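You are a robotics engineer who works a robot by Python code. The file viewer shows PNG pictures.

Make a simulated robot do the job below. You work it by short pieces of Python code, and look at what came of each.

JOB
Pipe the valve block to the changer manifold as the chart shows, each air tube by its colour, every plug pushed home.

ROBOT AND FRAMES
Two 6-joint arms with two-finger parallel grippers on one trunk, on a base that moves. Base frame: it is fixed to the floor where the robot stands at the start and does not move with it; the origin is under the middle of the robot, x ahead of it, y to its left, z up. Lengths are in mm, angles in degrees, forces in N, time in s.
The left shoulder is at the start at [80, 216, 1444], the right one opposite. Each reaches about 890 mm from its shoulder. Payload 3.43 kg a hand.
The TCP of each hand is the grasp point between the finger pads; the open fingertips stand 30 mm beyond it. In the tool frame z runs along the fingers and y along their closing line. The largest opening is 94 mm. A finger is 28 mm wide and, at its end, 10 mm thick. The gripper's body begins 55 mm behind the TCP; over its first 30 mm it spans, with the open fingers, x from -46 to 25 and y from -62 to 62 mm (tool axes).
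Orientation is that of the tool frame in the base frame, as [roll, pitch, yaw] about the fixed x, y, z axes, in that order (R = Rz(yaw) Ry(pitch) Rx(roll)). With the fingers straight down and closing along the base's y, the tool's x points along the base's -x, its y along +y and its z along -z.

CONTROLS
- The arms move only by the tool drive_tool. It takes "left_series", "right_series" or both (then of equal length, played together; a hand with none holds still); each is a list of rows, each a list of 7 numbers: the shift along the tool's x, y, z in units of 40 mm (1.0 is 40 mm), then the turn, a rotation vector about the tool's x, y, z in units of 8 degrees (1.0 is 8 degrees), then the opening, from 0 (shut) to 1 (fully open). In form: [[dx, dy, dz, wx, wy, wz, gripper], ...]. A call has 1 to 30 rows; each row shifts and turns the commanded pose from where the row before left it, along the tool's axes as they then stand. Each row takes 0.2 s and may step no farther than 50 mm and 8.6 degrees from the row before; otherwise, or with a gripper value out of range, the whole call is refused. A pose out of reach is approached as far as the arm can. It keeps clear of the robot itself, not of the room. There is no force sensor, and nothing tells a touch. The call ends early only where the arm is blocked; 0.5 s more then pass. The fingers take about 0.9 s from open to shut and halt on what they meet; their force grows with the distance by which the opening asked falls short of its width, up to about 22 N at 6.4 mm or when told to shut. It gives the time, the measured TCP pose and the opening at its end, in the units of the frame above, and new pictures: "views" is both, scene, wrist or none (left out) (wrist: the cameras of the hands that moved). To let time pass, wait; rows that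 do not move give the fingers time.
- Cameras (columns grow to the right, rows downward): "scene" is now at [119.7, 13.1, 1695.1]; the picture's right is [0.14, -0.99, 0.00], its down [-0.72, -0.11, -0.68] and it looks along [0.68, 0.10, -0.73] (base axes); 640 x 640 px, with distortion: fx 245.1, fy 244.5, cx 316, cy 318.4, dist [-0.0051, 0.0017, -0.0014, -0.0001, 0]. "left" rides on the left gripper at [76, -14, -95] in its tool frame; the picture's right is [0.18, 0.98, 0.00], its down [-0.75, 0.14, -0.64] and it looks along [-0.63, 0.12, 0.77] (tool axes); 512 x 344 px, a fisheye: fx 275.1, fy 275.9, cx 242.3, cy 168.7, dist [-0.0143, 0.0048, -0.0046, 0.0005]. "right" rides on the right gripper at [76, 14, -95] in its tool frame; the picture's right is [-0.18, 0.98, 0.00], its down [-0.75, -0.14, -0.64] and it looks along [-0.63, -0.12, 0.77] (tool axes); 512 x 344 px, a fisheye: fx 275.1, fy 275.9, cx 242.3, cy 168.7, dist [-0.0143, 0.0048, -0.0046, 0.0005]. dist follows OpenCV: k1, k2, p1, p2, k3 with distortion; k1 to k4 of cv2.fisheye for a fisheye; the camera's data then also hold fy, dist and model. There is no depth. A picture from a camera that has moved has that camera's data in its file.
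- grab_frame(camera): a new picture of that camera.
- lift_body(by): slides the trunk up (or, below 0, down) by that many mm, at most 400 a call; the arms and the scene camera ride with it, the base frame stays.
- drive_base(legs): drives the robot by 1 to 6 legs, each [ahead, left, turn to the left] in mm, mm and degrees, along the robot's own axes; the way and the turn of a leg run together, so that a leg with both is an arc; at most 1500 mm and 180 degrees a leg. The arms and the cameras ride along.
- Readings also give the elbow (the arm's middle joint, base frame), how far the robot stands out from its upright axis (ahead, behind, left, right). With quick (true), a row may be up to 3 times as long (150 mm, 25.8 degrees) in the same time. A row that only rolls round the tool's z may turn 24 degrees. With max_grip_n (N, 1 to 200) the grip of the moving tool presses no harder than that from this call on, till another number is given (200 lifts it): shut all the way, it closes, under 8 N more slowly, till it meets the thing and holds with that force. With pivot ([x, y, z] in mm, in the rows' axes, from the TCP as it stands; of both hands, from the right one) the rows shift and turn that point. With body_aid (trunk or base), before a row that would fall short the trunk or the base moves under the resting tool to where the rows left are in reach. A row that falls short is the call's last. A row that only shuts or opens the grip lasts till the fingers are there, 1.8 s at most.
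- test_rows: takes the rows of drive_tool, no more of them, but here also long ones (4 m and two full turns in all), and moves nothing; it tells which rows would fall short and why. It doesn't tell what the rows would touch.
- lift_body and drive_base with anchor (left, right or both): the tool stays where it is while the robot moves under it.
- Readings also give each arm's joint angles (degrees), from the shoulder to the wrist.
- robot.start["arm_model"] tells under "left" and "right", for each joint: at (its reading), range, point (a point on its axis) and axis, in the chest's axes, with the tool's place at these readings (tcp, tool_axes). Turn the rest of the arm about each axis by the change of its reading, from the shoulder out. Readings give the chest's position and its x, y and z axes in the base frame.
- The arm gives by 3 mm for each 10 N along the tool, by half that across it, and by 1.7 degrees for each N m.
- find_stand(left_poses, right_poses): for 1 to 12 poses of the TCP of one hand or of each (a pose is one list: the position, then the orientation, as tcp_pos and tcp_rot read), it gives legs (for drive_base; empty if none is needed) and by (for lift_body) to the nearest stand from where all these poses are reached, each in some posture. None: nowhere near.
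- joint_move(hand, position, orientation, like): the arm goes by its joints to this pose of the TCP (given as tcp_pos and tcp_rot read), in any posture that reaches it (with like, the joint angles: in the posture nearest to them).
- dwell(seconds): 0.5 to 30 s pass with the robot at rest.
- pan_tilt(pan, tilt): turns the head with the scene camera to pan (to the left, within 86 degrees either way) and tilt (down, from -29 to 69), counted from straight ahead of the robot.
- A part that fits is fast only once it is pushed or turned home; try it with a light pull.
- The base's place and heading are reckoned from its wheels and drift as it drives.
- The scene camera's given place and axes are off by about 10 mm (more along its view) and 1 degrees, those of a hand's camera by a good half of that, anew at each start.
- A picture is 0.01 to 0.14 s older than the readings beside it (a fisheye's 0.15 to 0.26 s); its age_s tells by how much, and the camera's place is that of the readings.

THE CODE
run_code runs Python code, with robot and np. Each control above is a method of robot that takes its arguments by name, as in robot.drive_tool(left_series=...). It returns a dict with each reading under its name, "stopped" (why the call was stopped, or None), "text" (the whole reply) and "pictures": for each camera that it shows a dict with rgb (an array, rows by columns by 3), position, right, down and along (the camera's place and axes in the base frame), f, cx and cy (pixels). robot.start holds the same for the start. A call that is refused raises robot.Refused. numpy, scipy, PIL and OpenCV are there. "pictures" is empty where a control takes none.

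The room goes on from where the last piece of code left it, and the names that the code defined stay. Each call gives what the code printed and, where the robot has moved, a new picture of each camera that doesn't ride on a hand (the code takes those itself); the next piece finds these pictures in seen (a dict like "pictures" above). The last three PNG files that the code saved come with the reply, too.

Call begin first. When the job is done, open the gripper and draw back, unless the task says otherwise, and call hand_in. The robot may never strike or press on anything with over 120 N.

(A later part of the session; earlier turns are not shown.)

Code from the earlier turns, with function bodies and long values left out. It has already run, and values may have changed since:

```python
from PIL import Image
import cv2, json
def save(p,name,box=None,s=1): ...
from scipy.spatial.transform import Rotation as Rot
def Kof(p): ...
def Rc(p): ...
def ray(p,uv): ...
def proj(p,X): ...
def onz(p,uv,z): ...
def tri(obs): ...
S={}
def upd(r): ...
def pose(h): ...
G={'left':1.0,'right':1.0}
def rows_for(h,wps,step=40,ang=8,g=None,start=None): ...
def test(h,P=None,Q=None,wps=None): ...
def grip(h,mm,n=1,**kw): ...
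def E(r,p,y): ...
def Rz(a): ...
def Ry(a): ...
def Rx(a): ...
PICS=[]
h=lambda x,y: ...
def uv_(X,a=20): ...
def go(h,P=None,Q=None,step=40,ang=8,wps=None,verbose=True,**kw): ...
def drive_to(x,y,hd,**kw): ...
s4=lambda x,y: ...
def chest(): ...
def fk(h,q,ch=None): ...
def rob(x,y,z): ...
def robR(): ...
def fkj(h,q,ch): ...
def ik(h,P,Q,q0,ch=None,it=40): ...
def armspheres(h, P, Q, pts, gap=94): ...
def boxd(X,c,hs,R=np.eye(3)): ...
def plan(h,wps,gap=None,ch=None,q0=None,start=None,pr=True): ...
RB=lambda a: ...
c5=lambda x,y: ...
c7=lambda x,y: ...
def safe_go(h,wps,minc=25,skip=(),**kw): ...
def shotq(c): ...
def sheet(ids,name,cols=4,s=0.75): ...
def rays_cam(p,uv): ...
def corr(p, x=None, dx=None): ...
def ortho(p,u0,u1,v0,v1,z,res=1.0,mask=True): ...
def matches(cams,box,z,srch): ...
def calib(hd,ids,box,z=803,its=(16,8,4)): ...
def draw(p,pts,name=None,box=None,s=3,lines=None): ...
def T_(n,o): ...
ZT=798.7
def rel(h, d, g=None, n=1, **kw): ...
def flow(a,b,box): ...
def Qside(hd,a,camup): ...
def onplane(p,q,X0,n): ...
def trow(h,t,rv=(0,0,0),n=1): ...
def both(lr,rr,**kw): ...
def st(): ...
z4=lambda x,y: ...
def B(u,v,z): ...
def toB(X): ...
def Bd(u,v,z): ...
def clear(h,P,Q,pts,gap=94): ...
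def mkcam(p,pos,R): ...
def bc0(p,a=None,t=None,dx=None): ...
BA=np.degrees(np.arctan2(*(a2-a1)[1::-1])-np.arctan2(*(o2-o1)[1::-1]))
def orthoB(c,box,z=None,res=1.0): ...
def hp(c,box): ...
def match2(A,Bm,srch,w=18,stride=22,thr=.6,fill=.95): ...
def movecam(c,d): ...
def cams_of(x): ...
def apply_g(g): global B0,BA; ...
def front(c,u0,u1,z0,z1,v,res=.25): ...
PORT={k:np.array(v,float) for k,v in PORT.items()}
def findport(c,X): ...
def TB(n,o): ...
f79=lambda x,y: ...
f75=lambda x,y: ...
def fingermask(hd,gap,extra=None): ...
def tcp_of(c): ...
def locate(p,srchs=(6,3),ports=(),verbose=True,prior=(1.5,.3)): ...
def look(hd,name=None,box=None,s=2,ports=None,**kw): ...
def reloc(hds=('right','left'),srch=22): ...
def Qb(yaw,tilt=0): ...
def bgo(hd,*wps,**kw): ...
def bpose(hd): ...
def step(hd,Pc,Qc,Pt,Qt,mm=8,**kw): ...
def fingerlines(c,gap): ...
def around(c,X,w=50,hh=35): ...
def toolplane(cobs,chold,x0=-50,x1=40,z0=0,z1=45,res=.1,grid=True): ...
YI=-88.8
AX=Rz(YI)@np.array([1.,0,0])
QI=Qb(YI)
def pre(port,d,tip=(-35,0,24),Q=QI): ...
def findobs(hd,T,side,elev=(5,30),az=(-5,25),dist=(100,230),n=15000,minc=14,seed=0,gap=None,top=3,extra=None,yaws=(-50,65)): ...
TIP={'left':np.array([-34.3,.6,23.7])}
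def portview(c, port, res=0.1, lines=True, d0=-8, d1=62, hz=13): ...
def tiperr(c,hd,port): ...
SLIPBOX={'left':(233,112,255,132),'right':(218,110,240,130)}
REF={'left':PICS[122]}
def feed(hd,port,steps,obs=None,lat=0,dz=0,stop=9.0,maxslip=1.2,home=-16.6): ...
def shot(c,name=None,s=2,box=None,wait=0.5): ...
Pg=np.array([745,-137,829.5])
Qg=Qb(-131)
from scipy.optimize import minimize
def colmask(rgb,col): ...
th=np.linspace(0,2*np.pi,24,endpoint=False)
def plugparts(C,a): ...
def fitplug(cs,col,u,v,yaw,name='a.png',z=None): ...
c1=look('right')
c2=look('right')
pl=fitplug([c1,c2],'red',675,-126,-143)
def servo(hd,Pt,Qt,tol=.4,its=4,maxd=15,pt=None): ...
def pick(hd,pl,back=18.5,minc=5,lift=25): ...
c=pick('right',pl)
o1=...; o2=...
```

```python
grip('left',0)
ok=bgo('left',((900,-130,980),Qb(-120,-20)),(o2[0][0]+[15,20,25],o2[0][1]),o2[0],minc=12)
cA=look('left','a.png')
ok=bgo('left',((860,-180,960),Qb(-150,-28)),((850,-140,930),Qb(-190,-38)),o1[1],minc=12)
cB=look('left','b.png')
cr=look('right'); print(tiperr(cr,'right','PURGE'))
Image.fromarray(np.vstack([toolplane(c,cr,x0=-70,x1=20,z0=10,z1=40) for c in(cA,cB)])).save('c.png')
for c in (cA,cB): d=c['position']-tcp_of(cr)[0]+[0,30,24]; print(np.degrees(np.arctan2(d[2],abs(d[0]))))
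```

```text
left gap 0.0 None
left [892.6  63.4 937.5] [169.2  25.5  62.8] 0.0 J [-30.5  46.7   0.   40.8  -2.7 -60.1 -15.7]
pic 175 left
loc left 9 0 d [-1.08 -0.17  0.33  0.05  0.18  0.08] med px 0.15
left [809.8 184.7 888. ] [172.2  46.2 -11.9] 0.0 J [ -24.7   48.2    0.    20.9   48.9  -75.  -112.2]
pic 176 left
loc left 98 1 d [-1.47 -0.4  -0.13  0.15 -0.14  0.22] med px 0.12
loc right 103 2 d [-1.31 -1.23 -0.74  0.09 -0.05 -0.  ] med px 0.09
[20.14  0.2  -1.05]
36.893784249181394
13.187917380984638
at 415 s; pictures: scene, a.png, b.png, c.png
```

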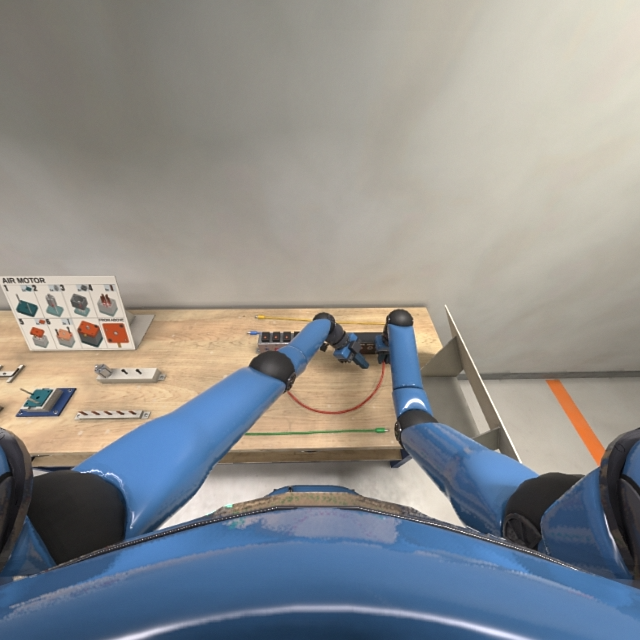

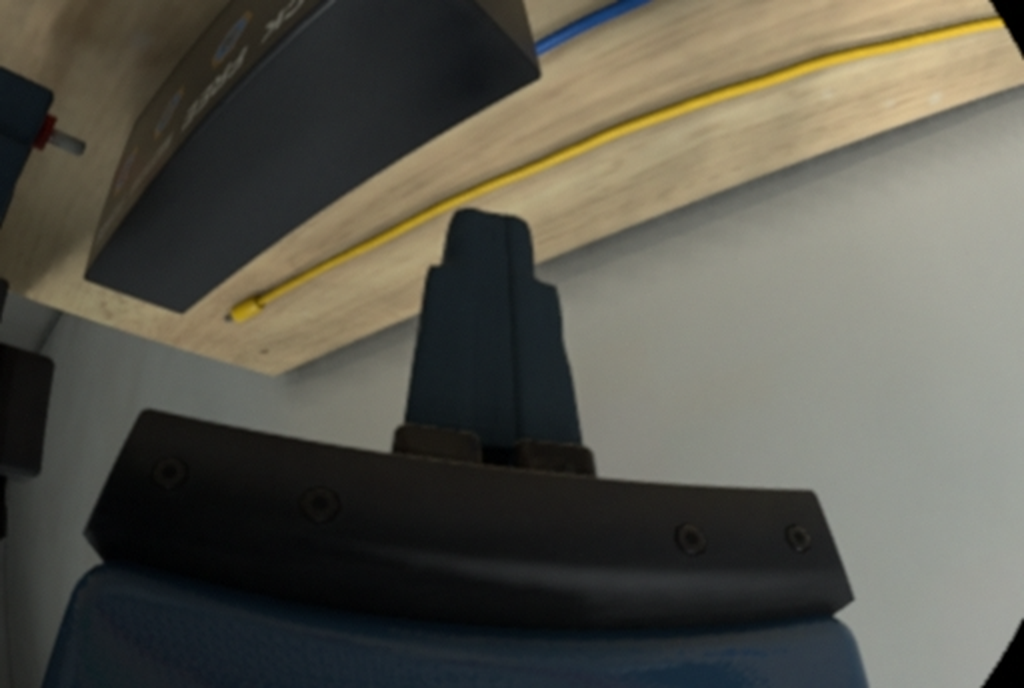

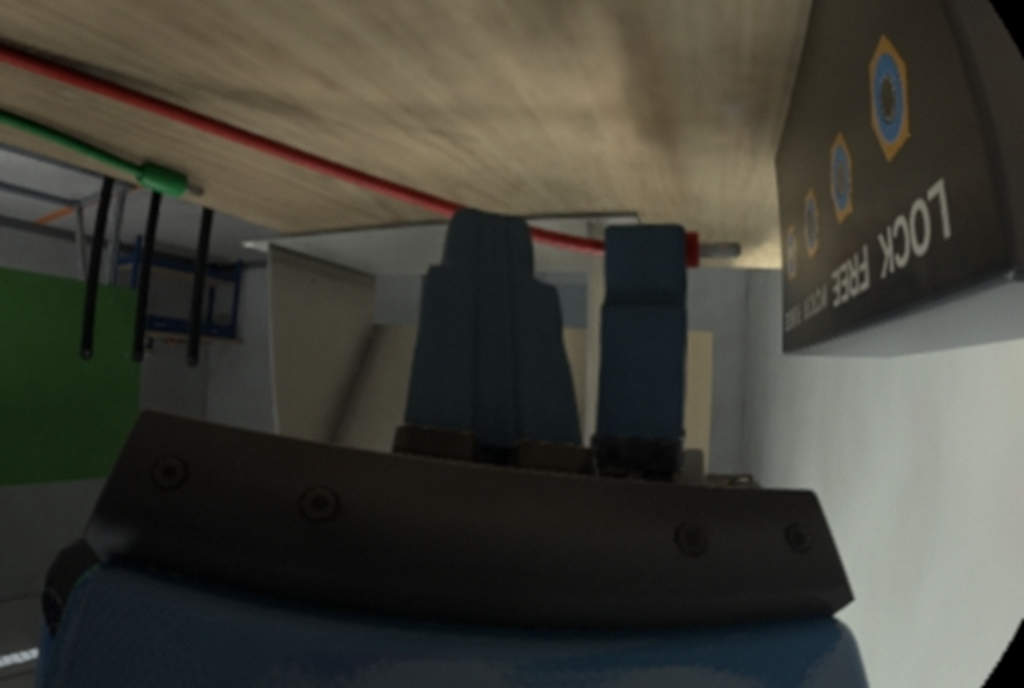

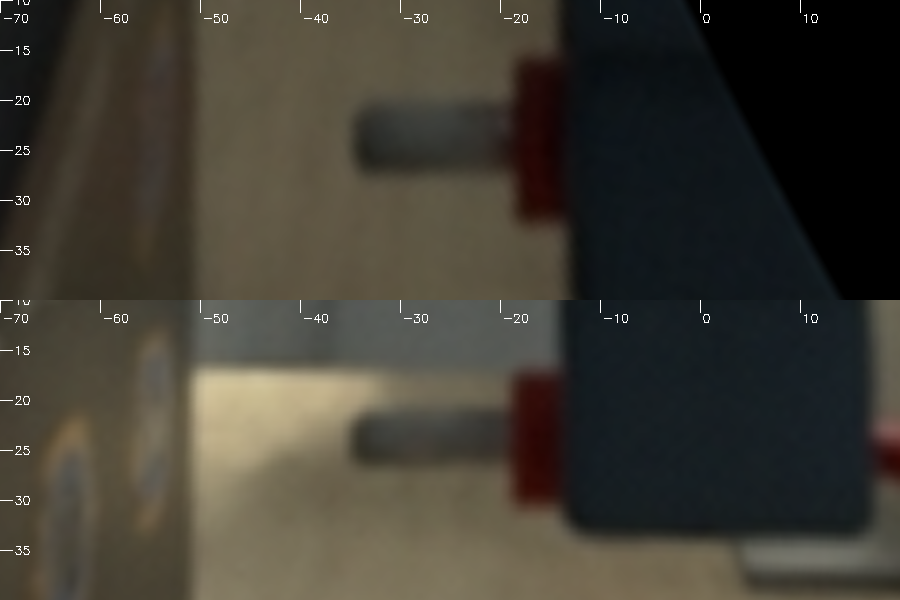

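```python
TIP['right']=np.array([-34.6,0,23.7])
def align(hd,port,d=3):
    c=servo(hd,pre(port,d,TIP[hd]),QI,maxd=35,tol=.35,its=5,pt=TIP[hd]); e=tiperr(c,hd,port); print('tip d,lat,z',e); REF[hd]=c; return e
e=align('right','PURGE')
save(REF['right'],'b.png',(200,90,260,170),8)
if np.abs(e[1:]).max()<.6:
    cr=feed('right','PURGE',[3,3,3,3],obs='left',stop=2.5)
```

```text
servo n 102 e [  0.15 -16.85   0.75] er [-0.36  0.31 -0.01]
  servo n 101 e [ 0.43 -0.16  0.16] er [-0.42  0.29 -0.  ]
  servo n 103 e [-0.45 -0.05  0.26] er [0.06 0.28 0.02]
  servo n 103 e [-0.42 -0.    0.17] er [0.06 0.28 0.02]
  servo n 102 e [-0.39 -0.05  0.17] er [0.07 0.3  0.02]
  servo n 99 e [ 0.76  0.21 -0.36] er [0.12 0.33 0.01]
tip d,lat,z [ 2.81 -0.77  0.36]
at 421 s; pictures: scene, b.png
```

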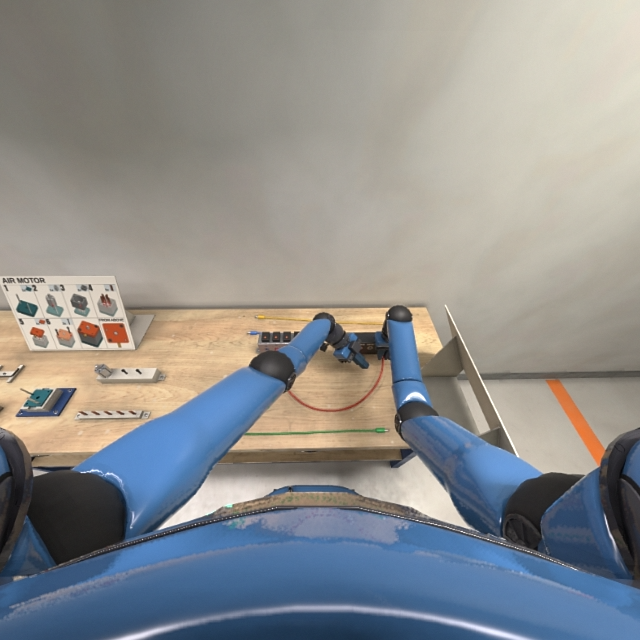

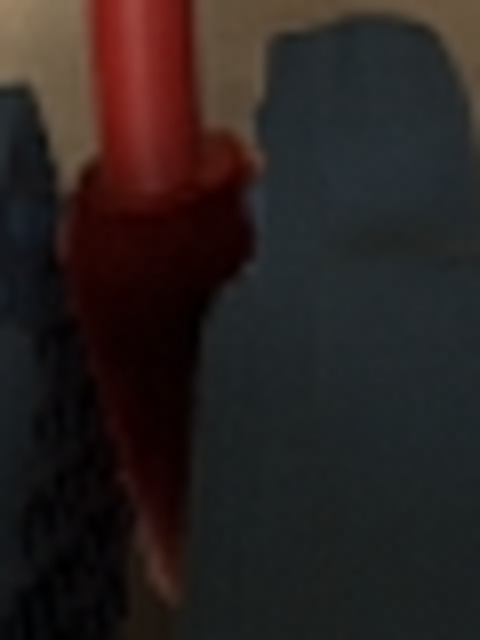

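```python
SLIPBOX['right']=(211,102,229,122)
def align(hd,port,d=3):
    c=servo(hd,pre(port,d,TIP[hd]),QI,maxd=35,tol=.55,its=5,pt=TIP[hd]); e=tiperr(c,hd,port); print('tip d,lat,z',e); REF[hd]=c; return e
cr=feed('right','PURGE',[2,3,3,3],obs='left',stop=2.5,lat=.4,dz=-.2)
```

```text
cmd 2 tip [ 1.42  0.23 -0.08] lag 0.61 rot [-0.12 -0.31 -0.01] slip px [0.06 0.01 1.  ] None
cmd 5 tip [-1.97 -0.09 -0.39] lag 0.22 rot [-0.14 -0.31 -0.02] slip px [0.01 0.03 1.  ] None
cmd 8 tip [-3.92 -0.04 -0.08] lag 1.27 rot [-0.1  -0.33  0.  ] slip px [-0.01 -0.02  0.99] None
cmd 11 tip [-5.5  -0.07 -0.08] lag 2.69 rot [ 0.04 -0.35  0.01] slip px [-0.02 -0.05  0.99] None
halt
at 428 s; pictures: scene, a.png
```

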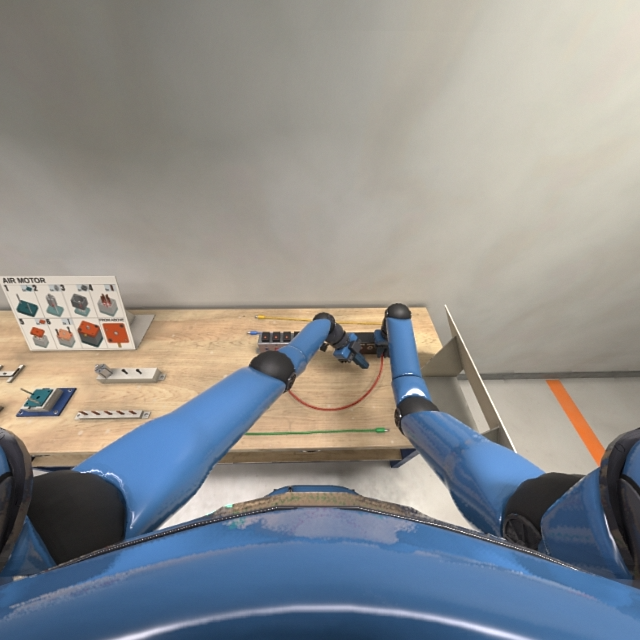

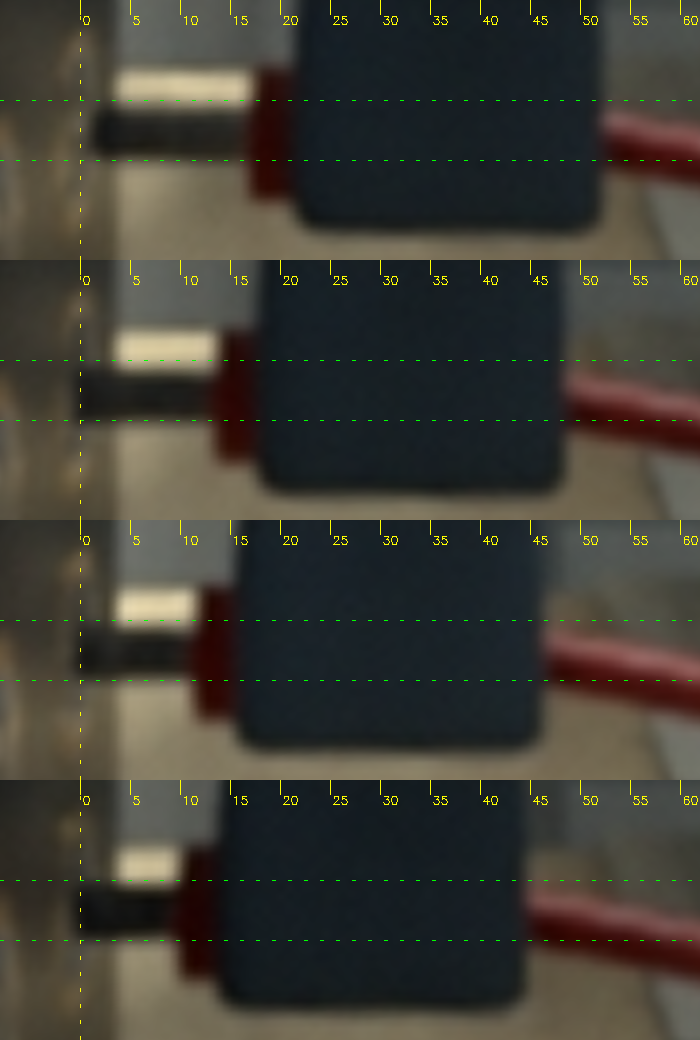

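```python
cr=feed('right','PURGE',[3,3,2,2,2,2,2,1.5],obs='left',stop=7.5,home=-15.5)
```

```text
cmd 3 tip [-9.3  -0.1  -0.02] lag -0.79 rot [-0.   -0.36  0.03] slip px [ 0.   -0.06  0.99] None
cmd 6 tip [-10.06  -0.1   -0.08] lag 1.44 rot [ 0.21 -0.34 -0.  ] slip px [-0.02 -0.1   0.97] None
cmd 8 tip [-10.98  -0.07  -0.1 ] lag 2.52 rot [ 0.42 -0.33 -0.01] slip px [ 0.01 -0.13  0.97] None
cmd 10 tip [-11.7   -0.07  -0.14] lag 3.81 rot [ 0.61 -0.32 -0.01] slip px [-0.02 -0.16  0.96] None
cmd 12 tip [-15.02  -0.13  -0.09] lag 2.48 rot [ 0.42 -0.36  0.01] slip px [-0.01 -0.11  0.96] None
cmd 14 tip [-15.89  -0.14  -0.13] lag 3.61 rot [ 0.52 -0.37  0.01] slip px [ 0.02 -0.13  0.96] None
halt
at 438 s; pictures: scene, a.png
```

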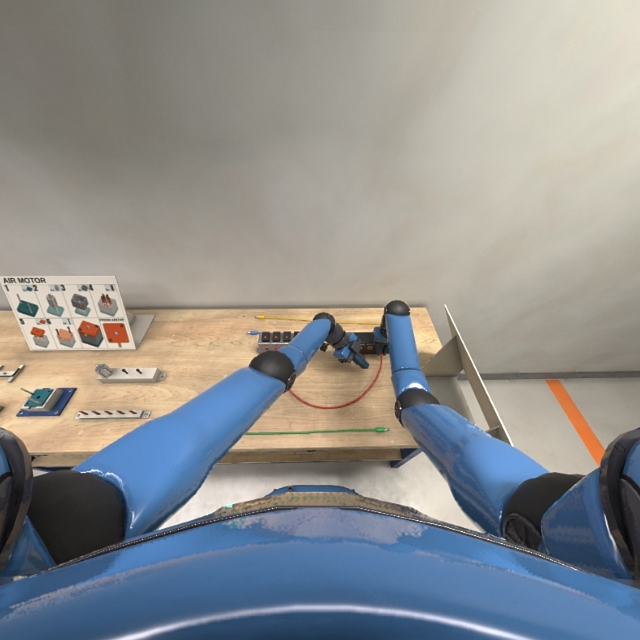

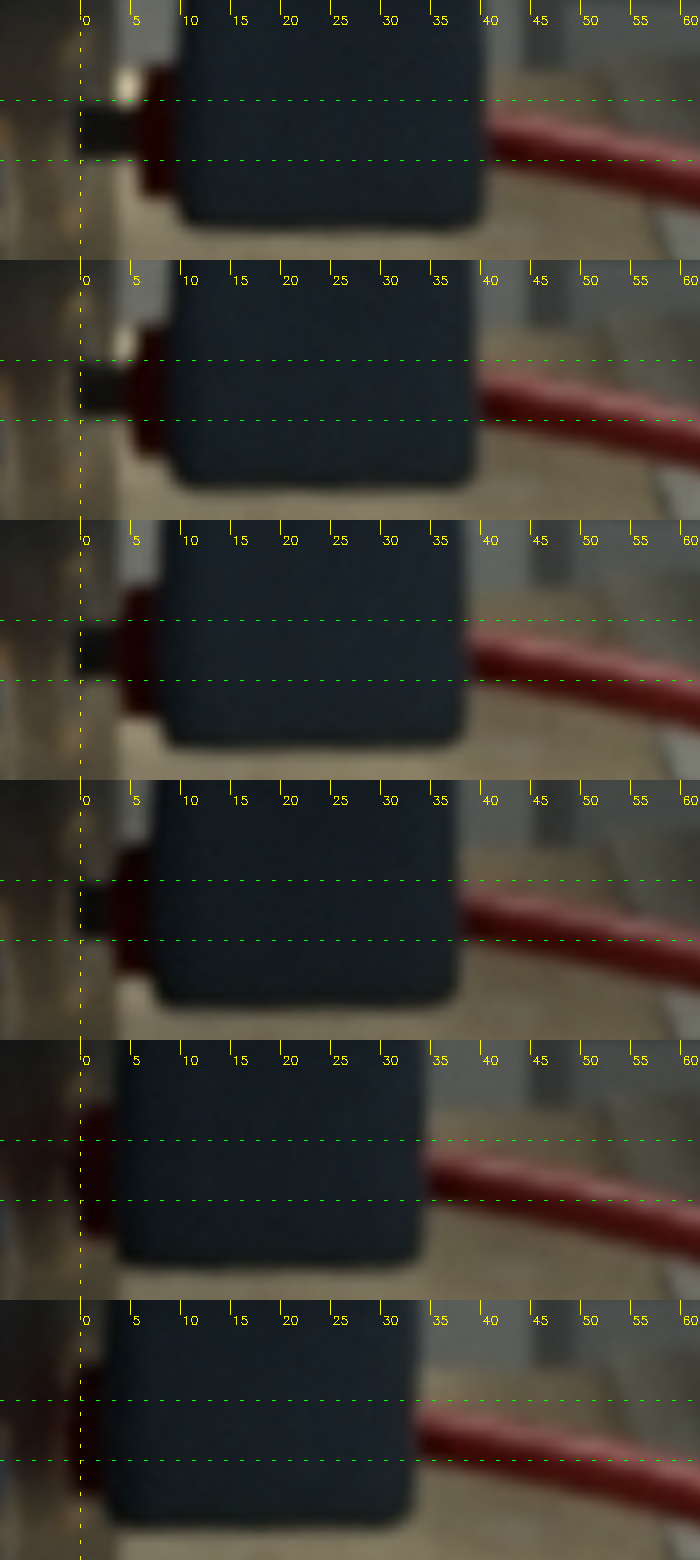

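```python
cr=feed('right','PURGE',[2,-8.3,-3,3.3],home=-20)
grip('right',24); rel('right',Bd(0,0,45),n=4)
cB=look('left'); Image.fromarray(portview(cB,'PURGE')).save('a.png')
OBSL=(o1[1][0]-PORT['PURGE'],o1[1][1])
bgo('left',((860,-120,940),Qb(-190,-38)),((1000,-80,970),Qb(-120,-20)),((1250,-60,950),Qb(-90,-10)),minc=10)
bgo('right',((720,-150,950),QI),((800,-60,950),Qb(-90,-10)),minc=3)
s=shot('scene','b.png',s=4,box=(150,290,450,470))
```

```text
cmd 2 tip [-15.93  -0.11  -0.2 ] lag 1.98 rot [ 0.64 -0.35  0.  ] slip px [ 0.03 -0.14  0.95] None
cmd -6.300000000000001 tip [-15.91  -0.13  -0.09] lag -6.30 rot [-0.04 -0.34  0.03] slip px [-0.04 -0.13  0.97] None
cmd -9.3 tip [-15.87  -0.13  -0.02] lag -9.26 rot [-0.37 -0.36  0.04] slip px [-0.05 -0.05  0.99] None
cmd -6.000000000000001 tip [-15.87  -0.14  -0.04] lag -5.96 rot [-0.26 -0.38  0.03] slip px [-0.02 -0.08  0.99] None
right gap 23.8 None
loc left 96 1 d [-2.56  1.24 -0.98  0.12 -0.17  0.19] med px 0.13
left [1201.   426.5  950.6] [-179.7   10.1  112.2] 0.0 J [  11.9    4.4    0.   114.2    2.4 -108.6  -11. ]
right [784.2 254.5 949.9] [-179.8    9.8  112.1] 23.8 J [  -9.     4.4    0.   114.3   -1.8 -109.2    8.5]
pic 212 scene
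at 453 s; pictures: scene, a.png, b.png
```

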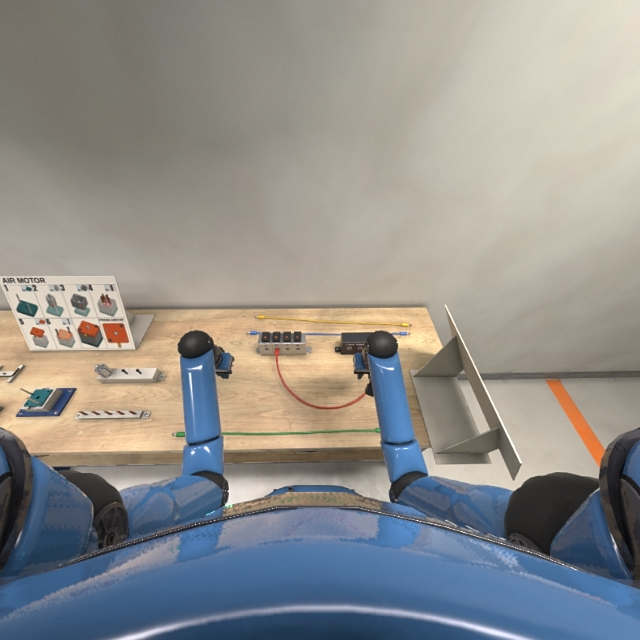

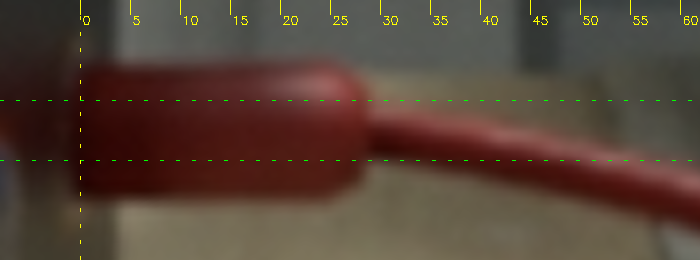

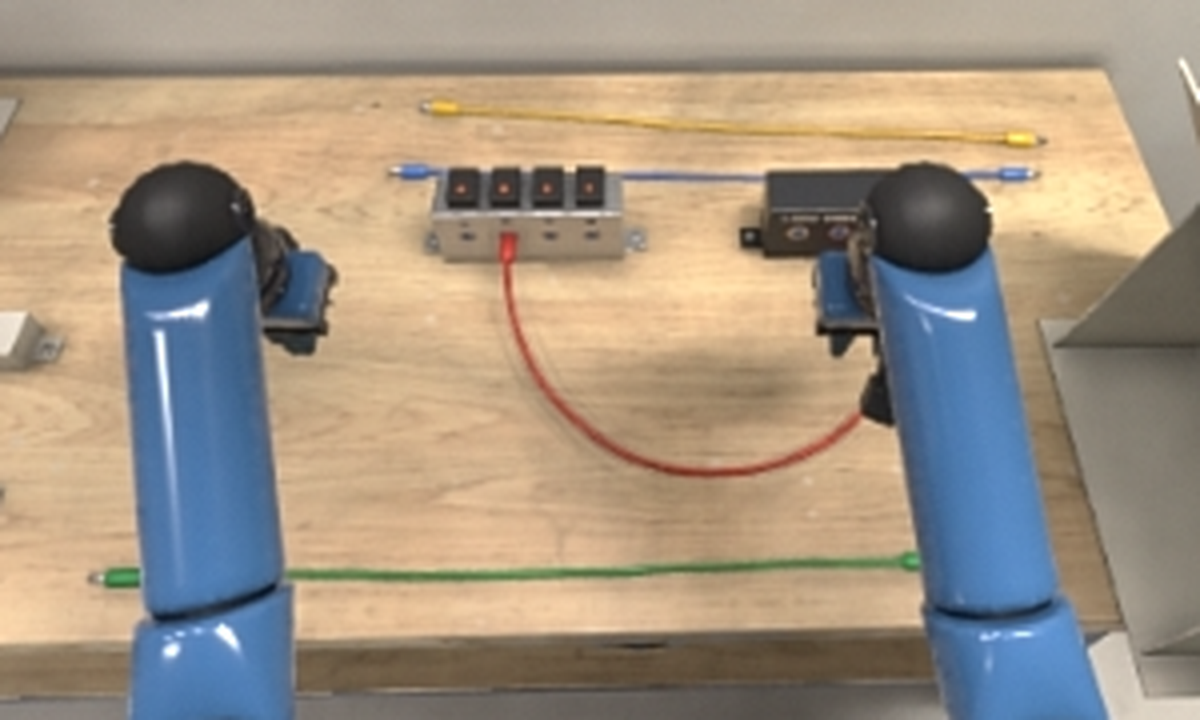

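```python
c0,C0_=chest()
for dz in (0,50,100):
    ch=(c0+[0,0,dz],C0_)
    for hd,P_,yaw in(('right',(750,76,830),-178),('right',(750,76,870),-178),('left',(1388,92,830),2),('left',(1388,92,870),2),('right',pre('MOTOR',-24),YI),('left',pre('V4',-24),YI)):
        q,e,pts=ik(hd,B(*P_),Rz(BA)@Qb(yaw),S[hd+'_joint angles'],ch); print(dz,hd,P_,q.round(),round(e,1))
```

```text
0 right (750, 76, 830) [ -1. -16.   0. 113.   0. -97.  89.] 0.1
0 right (750, 76, 870) [  -1.  -16.    0.  120.    0. -104.   89.] 0.1
0 left (1388, 92, 830) [ 42.  -6.   0. 104.  -0. -98.  50.] 0.0
0 left (1388, 92, 870) [  42.   -5.    0.  111.   -0. -105.   50.] 0.0
0 right [ 745.82 -207.3   873.  ] [ -0.  31.   0.  62.   0. -93.  -1.] 0.0
0 left [1025.94 -201.27  873.  ] [-16.  34.   0.  56.   0. -90.  17.] 0.0
50 right (750, 76, 830) [ -1. -16.   0. 104.   0. -88.  89.] 0.1
50 right (750, 76, 870) [ -1. -16.   0. 111.   0. -95.  89.] 0.1
50 left (1388, 92, 830) [ 42.  -5.   0.  95.  -0. -89.  50.] 0.0
50 left (1388, 92, 870) [ 42.  -6.   0. 102.  -0. -96.  50.] 0.0
50 right [ 745.82 -207.3   873.  ] [ -0.  33.   0.  49.   0. -82.  -1.] 0.0
50 left [1025.94 -201.27  873.  ] [-16.  37.   0.  42.   0. -79.  17.] 0.1
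100 right (750, 76, 830) [ -1. -14.   0.  93.   0. -79.  89.] 0.1
100 right (750, 76, 870) [ -1. -15.   0. 102.   0. -86.  89.] 0.1
100 left (1388, 92, 830) [ 42.  -4.   0.  84.  -0. -80.  50.] 0.0
100 left (1388, 92, 870) [ 42.  -5.   0.  93.  -0. -87.  50.] 0.0
100 right [ 745.82 -207.3   873.  ] [ -0.  40.   0.  27.   0. -67.  -1.] 0.1
100 left [1025.94 -201.27  873.  ] [-16.  46.   0.  16.   0. -62.  17.] 40.6
at 453 s; pictures: none, as the robot has not moved
```

```python
grip('right',60);grip('left',60)
bgo('right',((780,0,900),Qb(-130)),((755,70,875),Qb(-150)),minc=10); c1=look('right')
bgo('right',((750,72,870),Qb(-180)),minc=10); c2=look('right')
pR=fitplug([c1,c2],'green',733,75,-178,'a.png')
bgo('left',((1340,0,900),Qb(-50)),((1385,85,875),Qb(-30)),minc=10); c1=look('left')
bgo('left',((1388,88,870),Qb(0)),minc=10); c2=look('left')
pL=fitplug([c1,c2],'green',1405,92,2,'b.png')
```

```text
right gap 59.4 None
left gap 60.3 None
right [695.  357.6 875. ] [-179.8   -0.3   52.4] 59.4 J [  -2.4  -14.2    0.   119.8    0.1 -105.8   62.2]
loc right 106 0 d [-0.83 -0.06 -0.75 -0.05  0.07 -0.07] med px 0.17
right [690.2 355.9 870.9] [-179.9    0.3   21.6] 59.4 J [  -1.6  -14.5    0.   119.3   -0.4 -104.8   92.2]
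loc right 102 0 d [-1.2   0.32 -0.51  0.11  0.03 -0.02] med px 0.07
plug green [ 731.88   73.73 -178.83]
left [1272.1  606.8  875.7] [-179.5   -0.1  172.5] 60.3 J [  40.4   -4.5    0.   110.8    0.4 -106.1   20. ]
loc left 142 0 d [ 1.01 -2.1  -0.15  0.01  0.13  0.09] med px 0.07
left [1274.3  614.6  869. ] [ 179.7    0.2 -157.6] 60.3 J [  41.1   -4.7    0.   109.8   -0.4 -105.2   49. ]
loc left 119 0 d [ 1.94 -1.27 -0.66 -0.   -0.01  0.27] med px 0.09
plug green [1402.53   90.94    1.46]
at 464 s; pictures: scene, a.png, b.png
```

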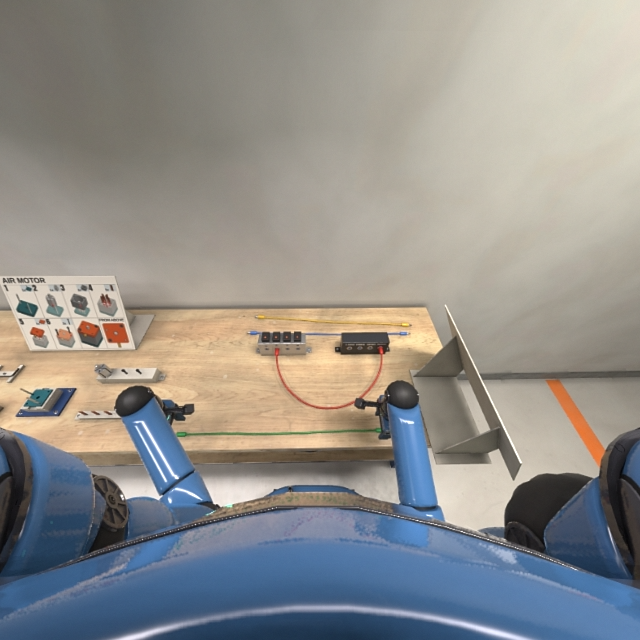

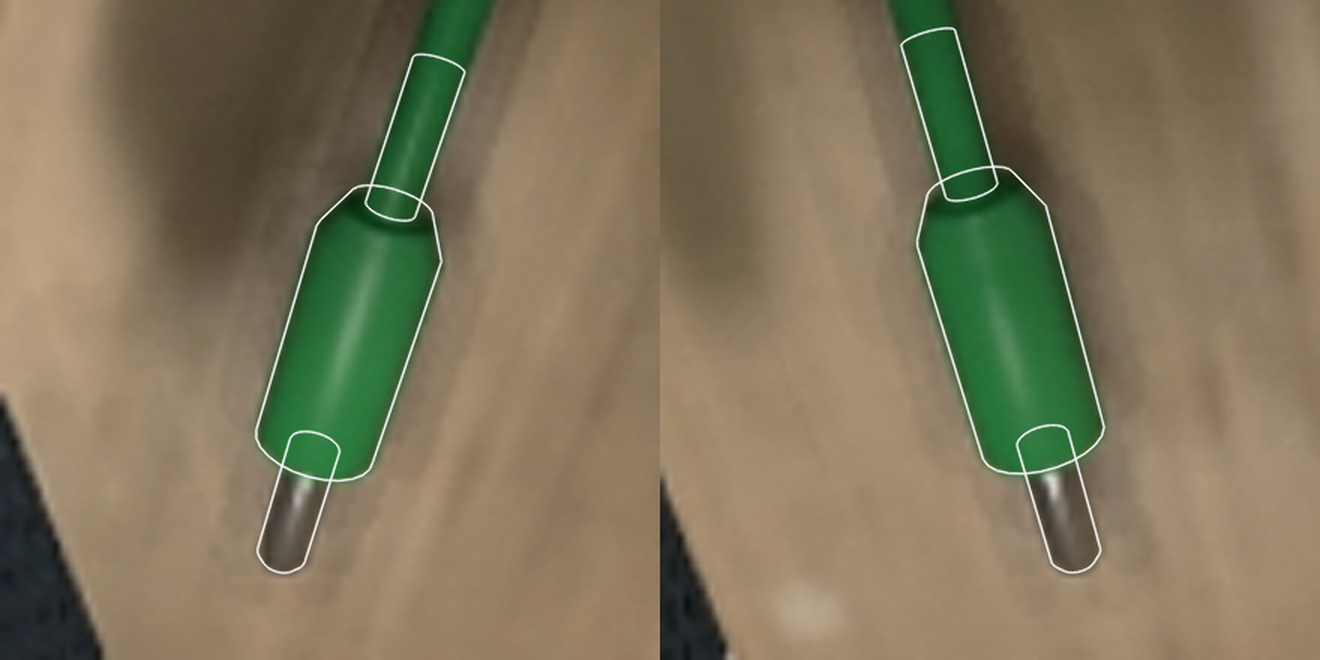

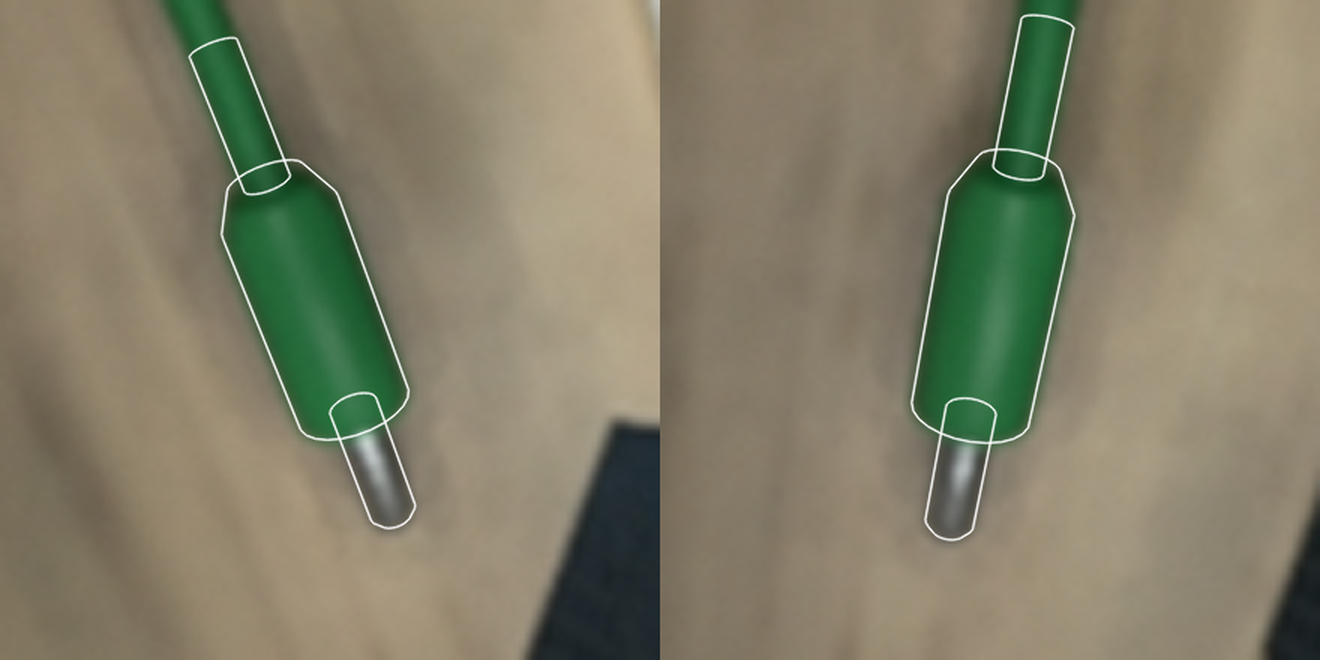

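```python
def bgo2(wl,wr,mm=18,ang=5,minc=5):
    for hd,w in(('left',wl),('right',wr)):
        e,best,q=plan(hd,[(B(*P_),Rz(BA)@Q_) for P_,Q_ in w],pr=False)
        bad={k:round(v) for k,v in best.items() if v<minc and k not in('other',) and not(k=='bench' and v>-3)}
        if e>2 or bad: print('NOT RUN',hd,e,bad,q); return False
    cur={hd:bpose(hd) for hd in('left','right')}; rows={'left':[],'right':[]}
    for a,b in zip(wl,wr):
        tg={'left':a,'right':b}
        n=int(max(max(np.ceil(np.linalg.norm(np.array(tg[k][0])-cur[k][0])/mm),np.ceil(np.degrees(Rot.from_matrix(cur[k][1].T@tg[k][1]).magnitude())/ang)) for k in tg)); n=max(n,1)
        for k in tg:
            p,R=cur[k]; P_=np.array(tg[k][0],float); rv=Rot.from_matrix(R.T@tg[k][1]).as_rotvec(); dp=(P_-p)/n; dR=Rot.from_rotvec(rv/n).as_matrix()
            for i in range(n): rows[k].append([*map(float,R.T@dp/40),*map(float,np.degrees(rv/n)/8),G[k]]); R=R@dR
            cur[k]=(P_,tg[k][1])
    for i in range(0,len(rows['left']),30):
        r=both(rows['left'][i:i+30],rows['right'][i:i+30])
        if r['stopped']: return False
    return True
def tipfrom(c,pl):
    P_,Q_=tcp_of(c); t=Q_.T@(np.array([pl[0],pl[1],ZT+6.6])+Rz(pl[2])[:,0]*16-P_); return t
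GR={}
GR['right']=pick('right',pR,lift=0); GR['left']=pick('left',pL,lift=0)
print(tipfrom(GR['right'],pR),tipfrom(GR['left'],pL))
ok=bgo2([((1375,85,875),Qb(-3)),((1250,-40,900),Qb(-45)),((1050,-125,882),Qb(-85)),(pre('V4',25),QI)],
        [((758,70,875),Qb(-175)),((770,-40,900),Qb(-135)),((750,-135,882),Qb(-95)),(pre('MOTOR',25),QI)])
cl=look('left','a.png');cr=look('right','b.png')
print(flow(GR['left'],cl,SLIPBOX['left']),flow(GR['right'],cr,SLIPBOX['right']))
s=shot('scene','c.png',s=4,box=(150,290,450,470))
```

```text
right gap 27.8 None
right [690.1 360.3 852.3] [179.9  -0.3  23.3] 27.8 J [  -1.4  -15.6    0.   116.8    0.3 -101.2   90.4]
  servo n 91 e [-0.21 -0.2  -1.53] er [-0.13  0.19  0.17]
  servo n 91 e [-0.13 -0.04 -0.21] er [-0.09  0.19  0.15]
  servo n 90 e [ -0.13  -0.1  -20.2 ] er [-0.08  0.19  0.15]
  servo n 70 e [-0.29 -0.75 -0.39] er [-0.09  0.28  0.17]
  servo n 67 e [-0.13  0.05  0.29] er [-0.03  0.25  0.14]
right gap 12.9 None
gripped at [ 0.07 -0.21 -0.65]
left gap 28.2 None
left [1269.6  612.4  850.9] [ 179.9   -0.1 -156.5] 28.2 J [  40.9   -5.5    0.   107.5    0.  -102.2   50.4]
  servo n 95 e [-1.42  1.73 -0.9 ] er [-0.12 -0.18 -0.1 ]
  servo n 97 e [-0.1  -0.88 -0.41] er [-0.16 -0.12 -0.14]
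  servo n 96 e [ -0.18  -0.82 -20.44] er [-0.12 -0.15 -0.14]
  servo n 66 e [-0.04  0.02  0.52] er [-0.11 -0.15 -0.13]
left gap 12.7 None
gripped at [ 0.09 -0.25 -0.91]
[-34.66  -0.11  23.51] [-34.47   0.12  23.31]
pic 228 left
loc left 180 1 d [-0.88 -1.77 -0.9  -0.03  0.01  0.23] med px 0.08
pic 229 right
loc right 143 1 d [-1.39  0.31 -0.81  0.07  0.14 -0.01] med px 0.10
[-0.25  0.54  0.25] [ 6.57 11.2   0.16]
pic 230 scene
at 485 s; pictures: scene, a.png, b.png, c.png
```

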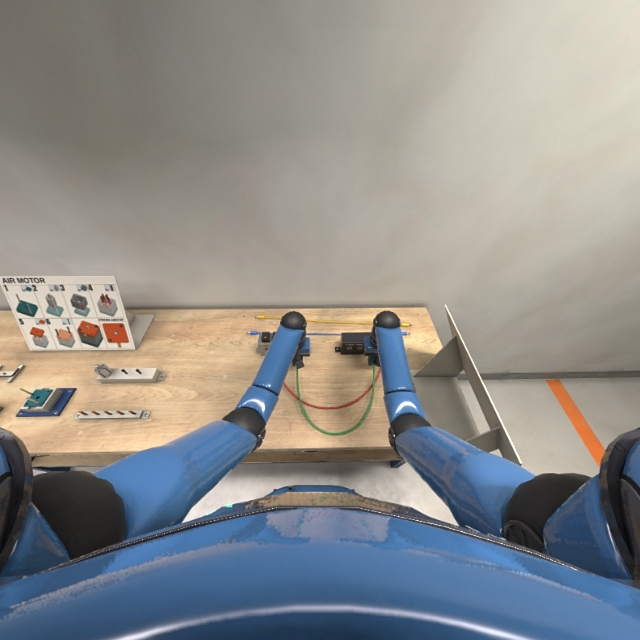

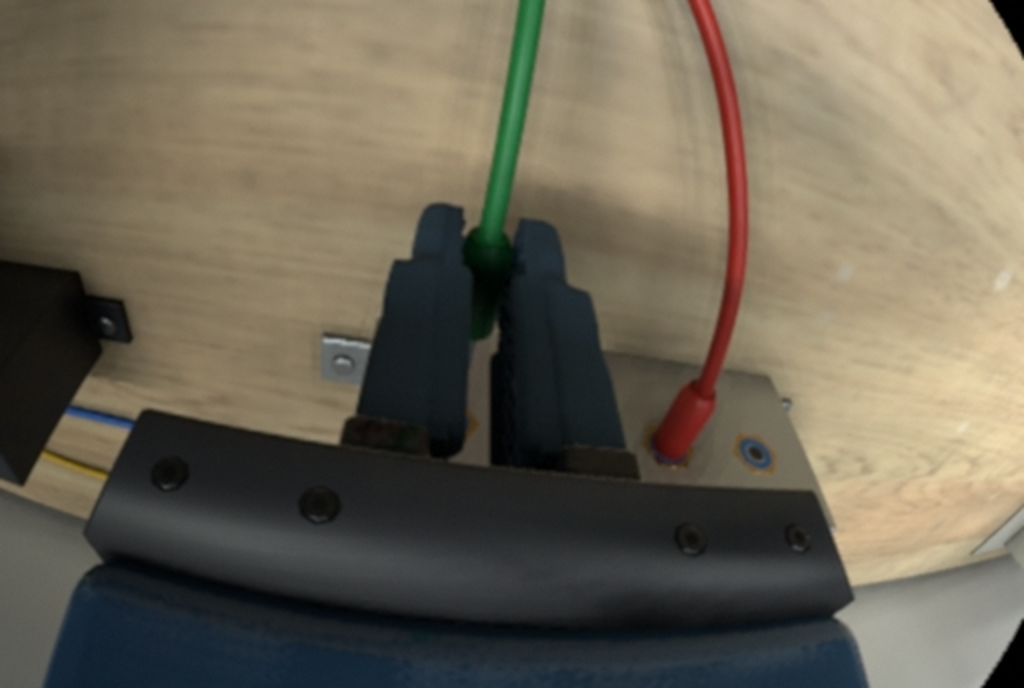

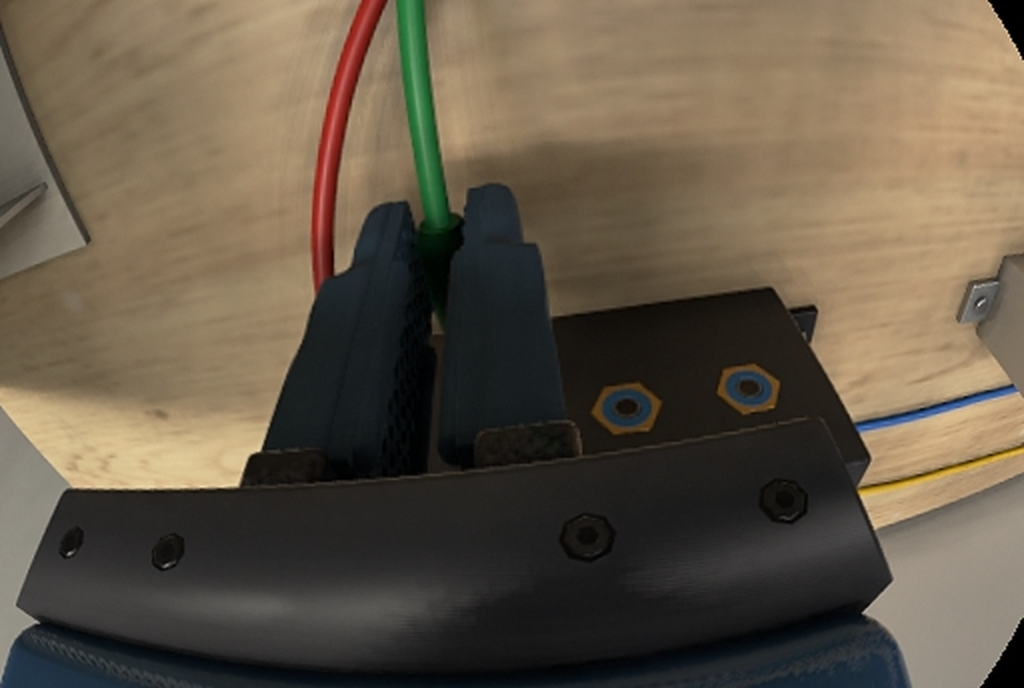

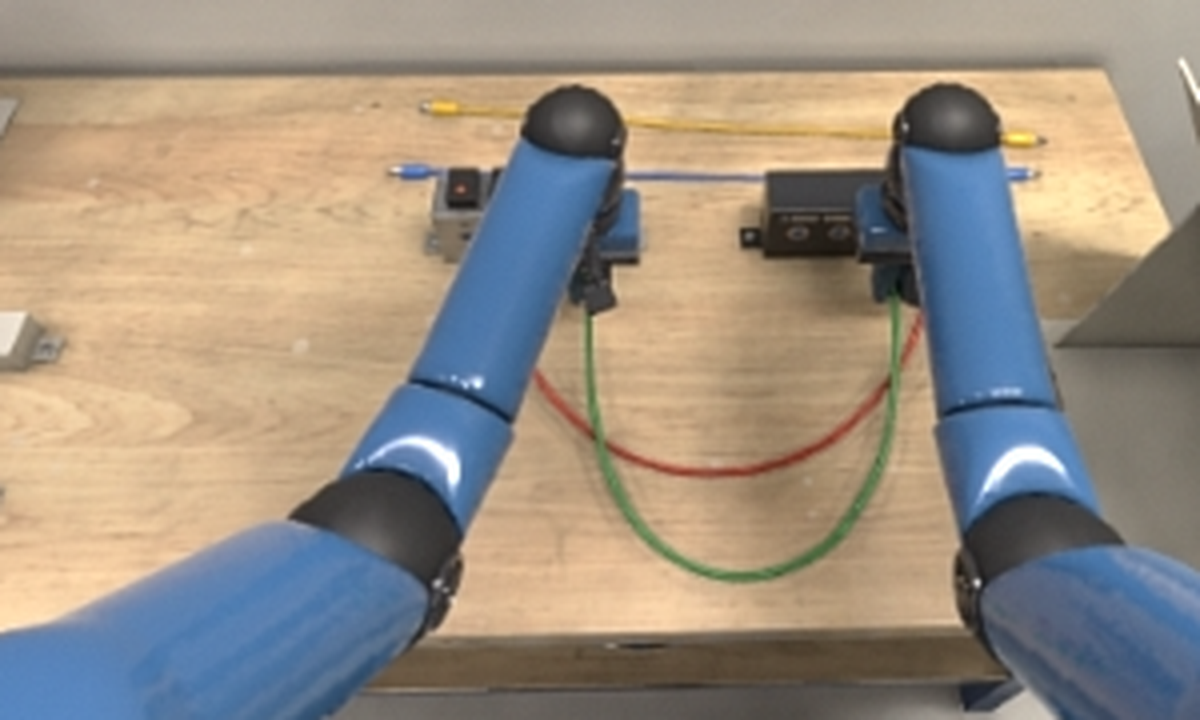

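```python
def settip(hd,pl):
    t=tipfrom(GR[hd],pl); TIP[hd]=np.array([t[0],.6 if hd=='left' else 0,t[2]-.5]); print('TIP',hd,TIP[hd])
settip('left',pL);settip('right',pR)
def enter(hd,port):
    e=align(hd,port)
    if np.abs(e[1:]).max()>.95: print('not aligned'); return None
    c=feed(hd,port,[e[0]-1.2],lat=-e[1]*.5,dz=-e[2]*.5,stop=2.5); e=tiperr(c,hd,port)
    c=feed(hd,port,[3,2.5],lat=-e[1]*.4,dz=-e[2]*.4,stop=3.0); return tiperr(c,hd,port)
e=enter('left','V4'); save(PICS[-1],'a.png',(190,100,290,220),6)
```

```text
TIP left [-34.47   0.6   22.81]
TIP right [-34.66   0.    23.01]
  servo n 179 e [ -0.51 -21.52   0.01] er [ 0.06  0.1  -0.18]
  servo n 142 e [-0.15  0.62  0.18] er [ 0.03  0.1  -0.19]
  servo n 141 e [-0.11 -0.2   0.73] er [-0.01  0.08 -0.18]
  servo n 142 e [-0.06  0.13  0.13] er [ 0.01  0.09 -0.19]
tip d,lat,z [ 2.87  0.06 -0.13]
cmd 1.67079510450334 tip [ 1.58  0.03 -0.55] lag 0.33 rot [-0.02 -0.09  0.19] slip px [-0.01 -0.04  1.  ] None
cmd 3 tip [-1.18 -0.16  0.21] lag 0.16 rot [-0.03 -0.1   0.17] slip px [-0.   -0.07  1.  ] None
cmd 5.5 tip [-3.75  0.37 -0.75] lag 0.08 rot [ 0.18 -0.15  0.34] slip px [ 0.09 -0.08  0.99] None
at 494 s; pictures: scene, a.png
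```

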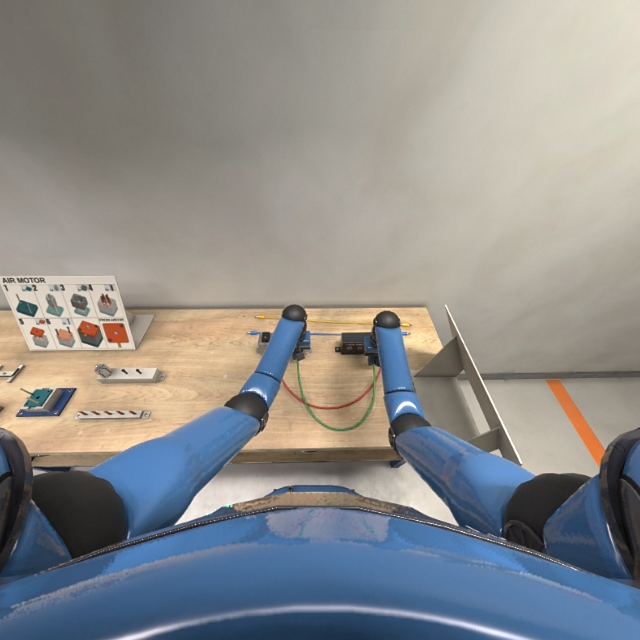

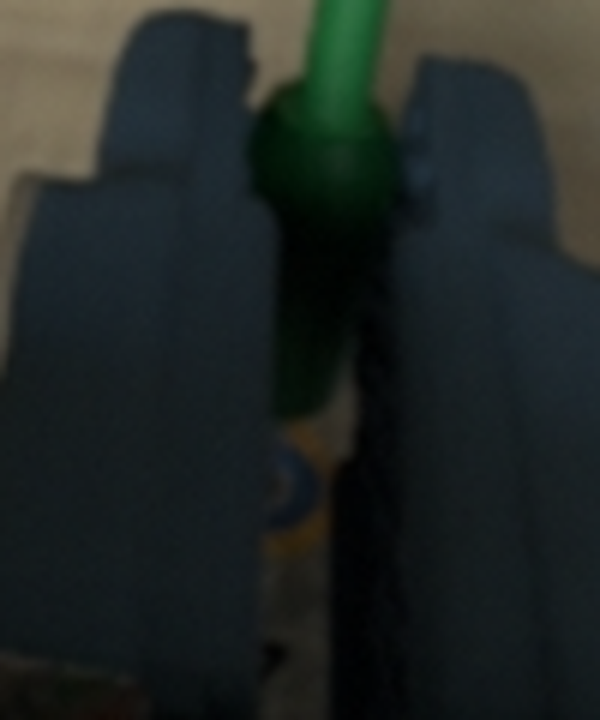

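```python
def seat(hd,port):
    c=look(hd,verbose=False); e0=tiperr(c,hd,port); tot=0; log=[]; stopn=0; prev=e0[0]
    for i in range(14):
        s_=3 if prev>-8 else 2
        t=tcp_of(c)[1].T@(AX*s_); r=upd(robot.drive_tool(**{hd+'_series':trow(hd,t,n=2)})); tot+=s_
        c=look(hd,verbose=False); e=tiperr(c,hd,port); lag=tot-(e0[0]-e[0]); sl=flow(REF[hd],c,SLIPBOX[hd])
        print('cmd',tot,'tip',e,'lag %.2f'%lag,'slip',sl,r['stopped'])
        if e[0]<-15.2 and prev-e[0]<.3: break
        if lag>9.5 or r['stopped'] or (abs(sl[1])>1.2 and sl[2]>.6): print('halt'); break
        prev=e[0]
    home=e[0]<-15.2
    c=feed(hd,port,[-lag,-3,3] if home else [-lag],home=-20,maxslip=20); e2=tiperr(c,hd,port)
    print('HOME' if home and abs(e2[0]-e[0])<.4 else 'NOT HOME',port,e2); return home
seat('left','V4')
e=enter('right','MOTOR'); save(PICS[-1],'a.png',(180,90,280,210),6)
```

```text
cmd 3 tip [-5.22  0.38 -0.75] lag 1.52 slip [-0.02 -0.14  0.99] None
cmd 6 tip [-8.53  0.41 -0.81] lag 1.22 slip [-0.02 -0.15  0.99] None
cmd 8 tip [-9.89  0.39 -0.76] lag 1.85 slip [-0.05 -0.19  0.99] None
cmd 10 tip [-10.62   0.43  -0.8 ] lag 3.12 slip [-0.   -0.18  0.99] None
cmd 12 tip [-11.38   0.43  -0.82] lag 4.37 slip [ 0.02 -0.2   0.99] None
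cmd 14 tip [-12.22   0.48  -0.77] lag 5.52 slip [ 0.   -0.25  0.98] None
cmd 16 tip [-15.07   0.55  -0.78] lag 4.68 slip [-0.01 -0.25  0.98] None
cmd 18 tip [-16.43   0.56  -0.77] lag 5.32 slip [-0.   -0.26  0.98] None
cmd 20 tip [-16.49   0.55  -0.84] lag 7.26 slip [ 0.   -0.29  0.98] None
cmd -7.257161976186447 tip [-16.47   0.51  -0.76] lag -7.24 rot [ 0.19 -0.15  0.28] slip px [-0.   -0.19  0.99] None
cmd -10.257161976186447 tip [-16.4    0.45  -0.67] lag -10.17 rot [-0.19 -0.14  0.31] slip px [ 0.02 -0.14  0.99] None
cmd -7.257161976186447 tip [-16.41   0.44  -0.72] lag -7.17 rot [ 0.03 -0.1   0.21] slip px [-0.05 -0.22  0.99] None
HOME V4 [-16.41   0.44  -0.72]
  servo n 143 e [  1.55 -22.34   0.19] er [-0.26 -0.24 -0.09]
  servo n 112 e [0.28 0.22 0.72] er [-0.18 -0.22 -0.08]
  servo n 112 e [0.27 0.21 0.66] er [-0.18 -0.21 -0.09]
  servo n 115 e [0.28 0.52 0.09] er [-0.18 -0.22 -0.08]
tip d,lat,z [ 2.49 -0.29 -0.09]
cmd 1.2909183853964696 tip [1.13 0.77 0.73] lag -0.11 rot [0.15 0.21 0.1 ] slip px [ 0.13 -0.01  1.  ] None
cmd 3 tip [-1.76 -0.25  0.53] lag -0.01 rot [0.3  0.21 0.1 ] slip px [ 0.04 -0.03  1.  ] None
cmd 5.5 tip [-3.97 -0.01  0.02] lag 0.28 rot [0.44 0.23 0.1 ] slip px [-0.01 -0.04  0.99] None
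at 517 s; pictures: scene, a.png
```

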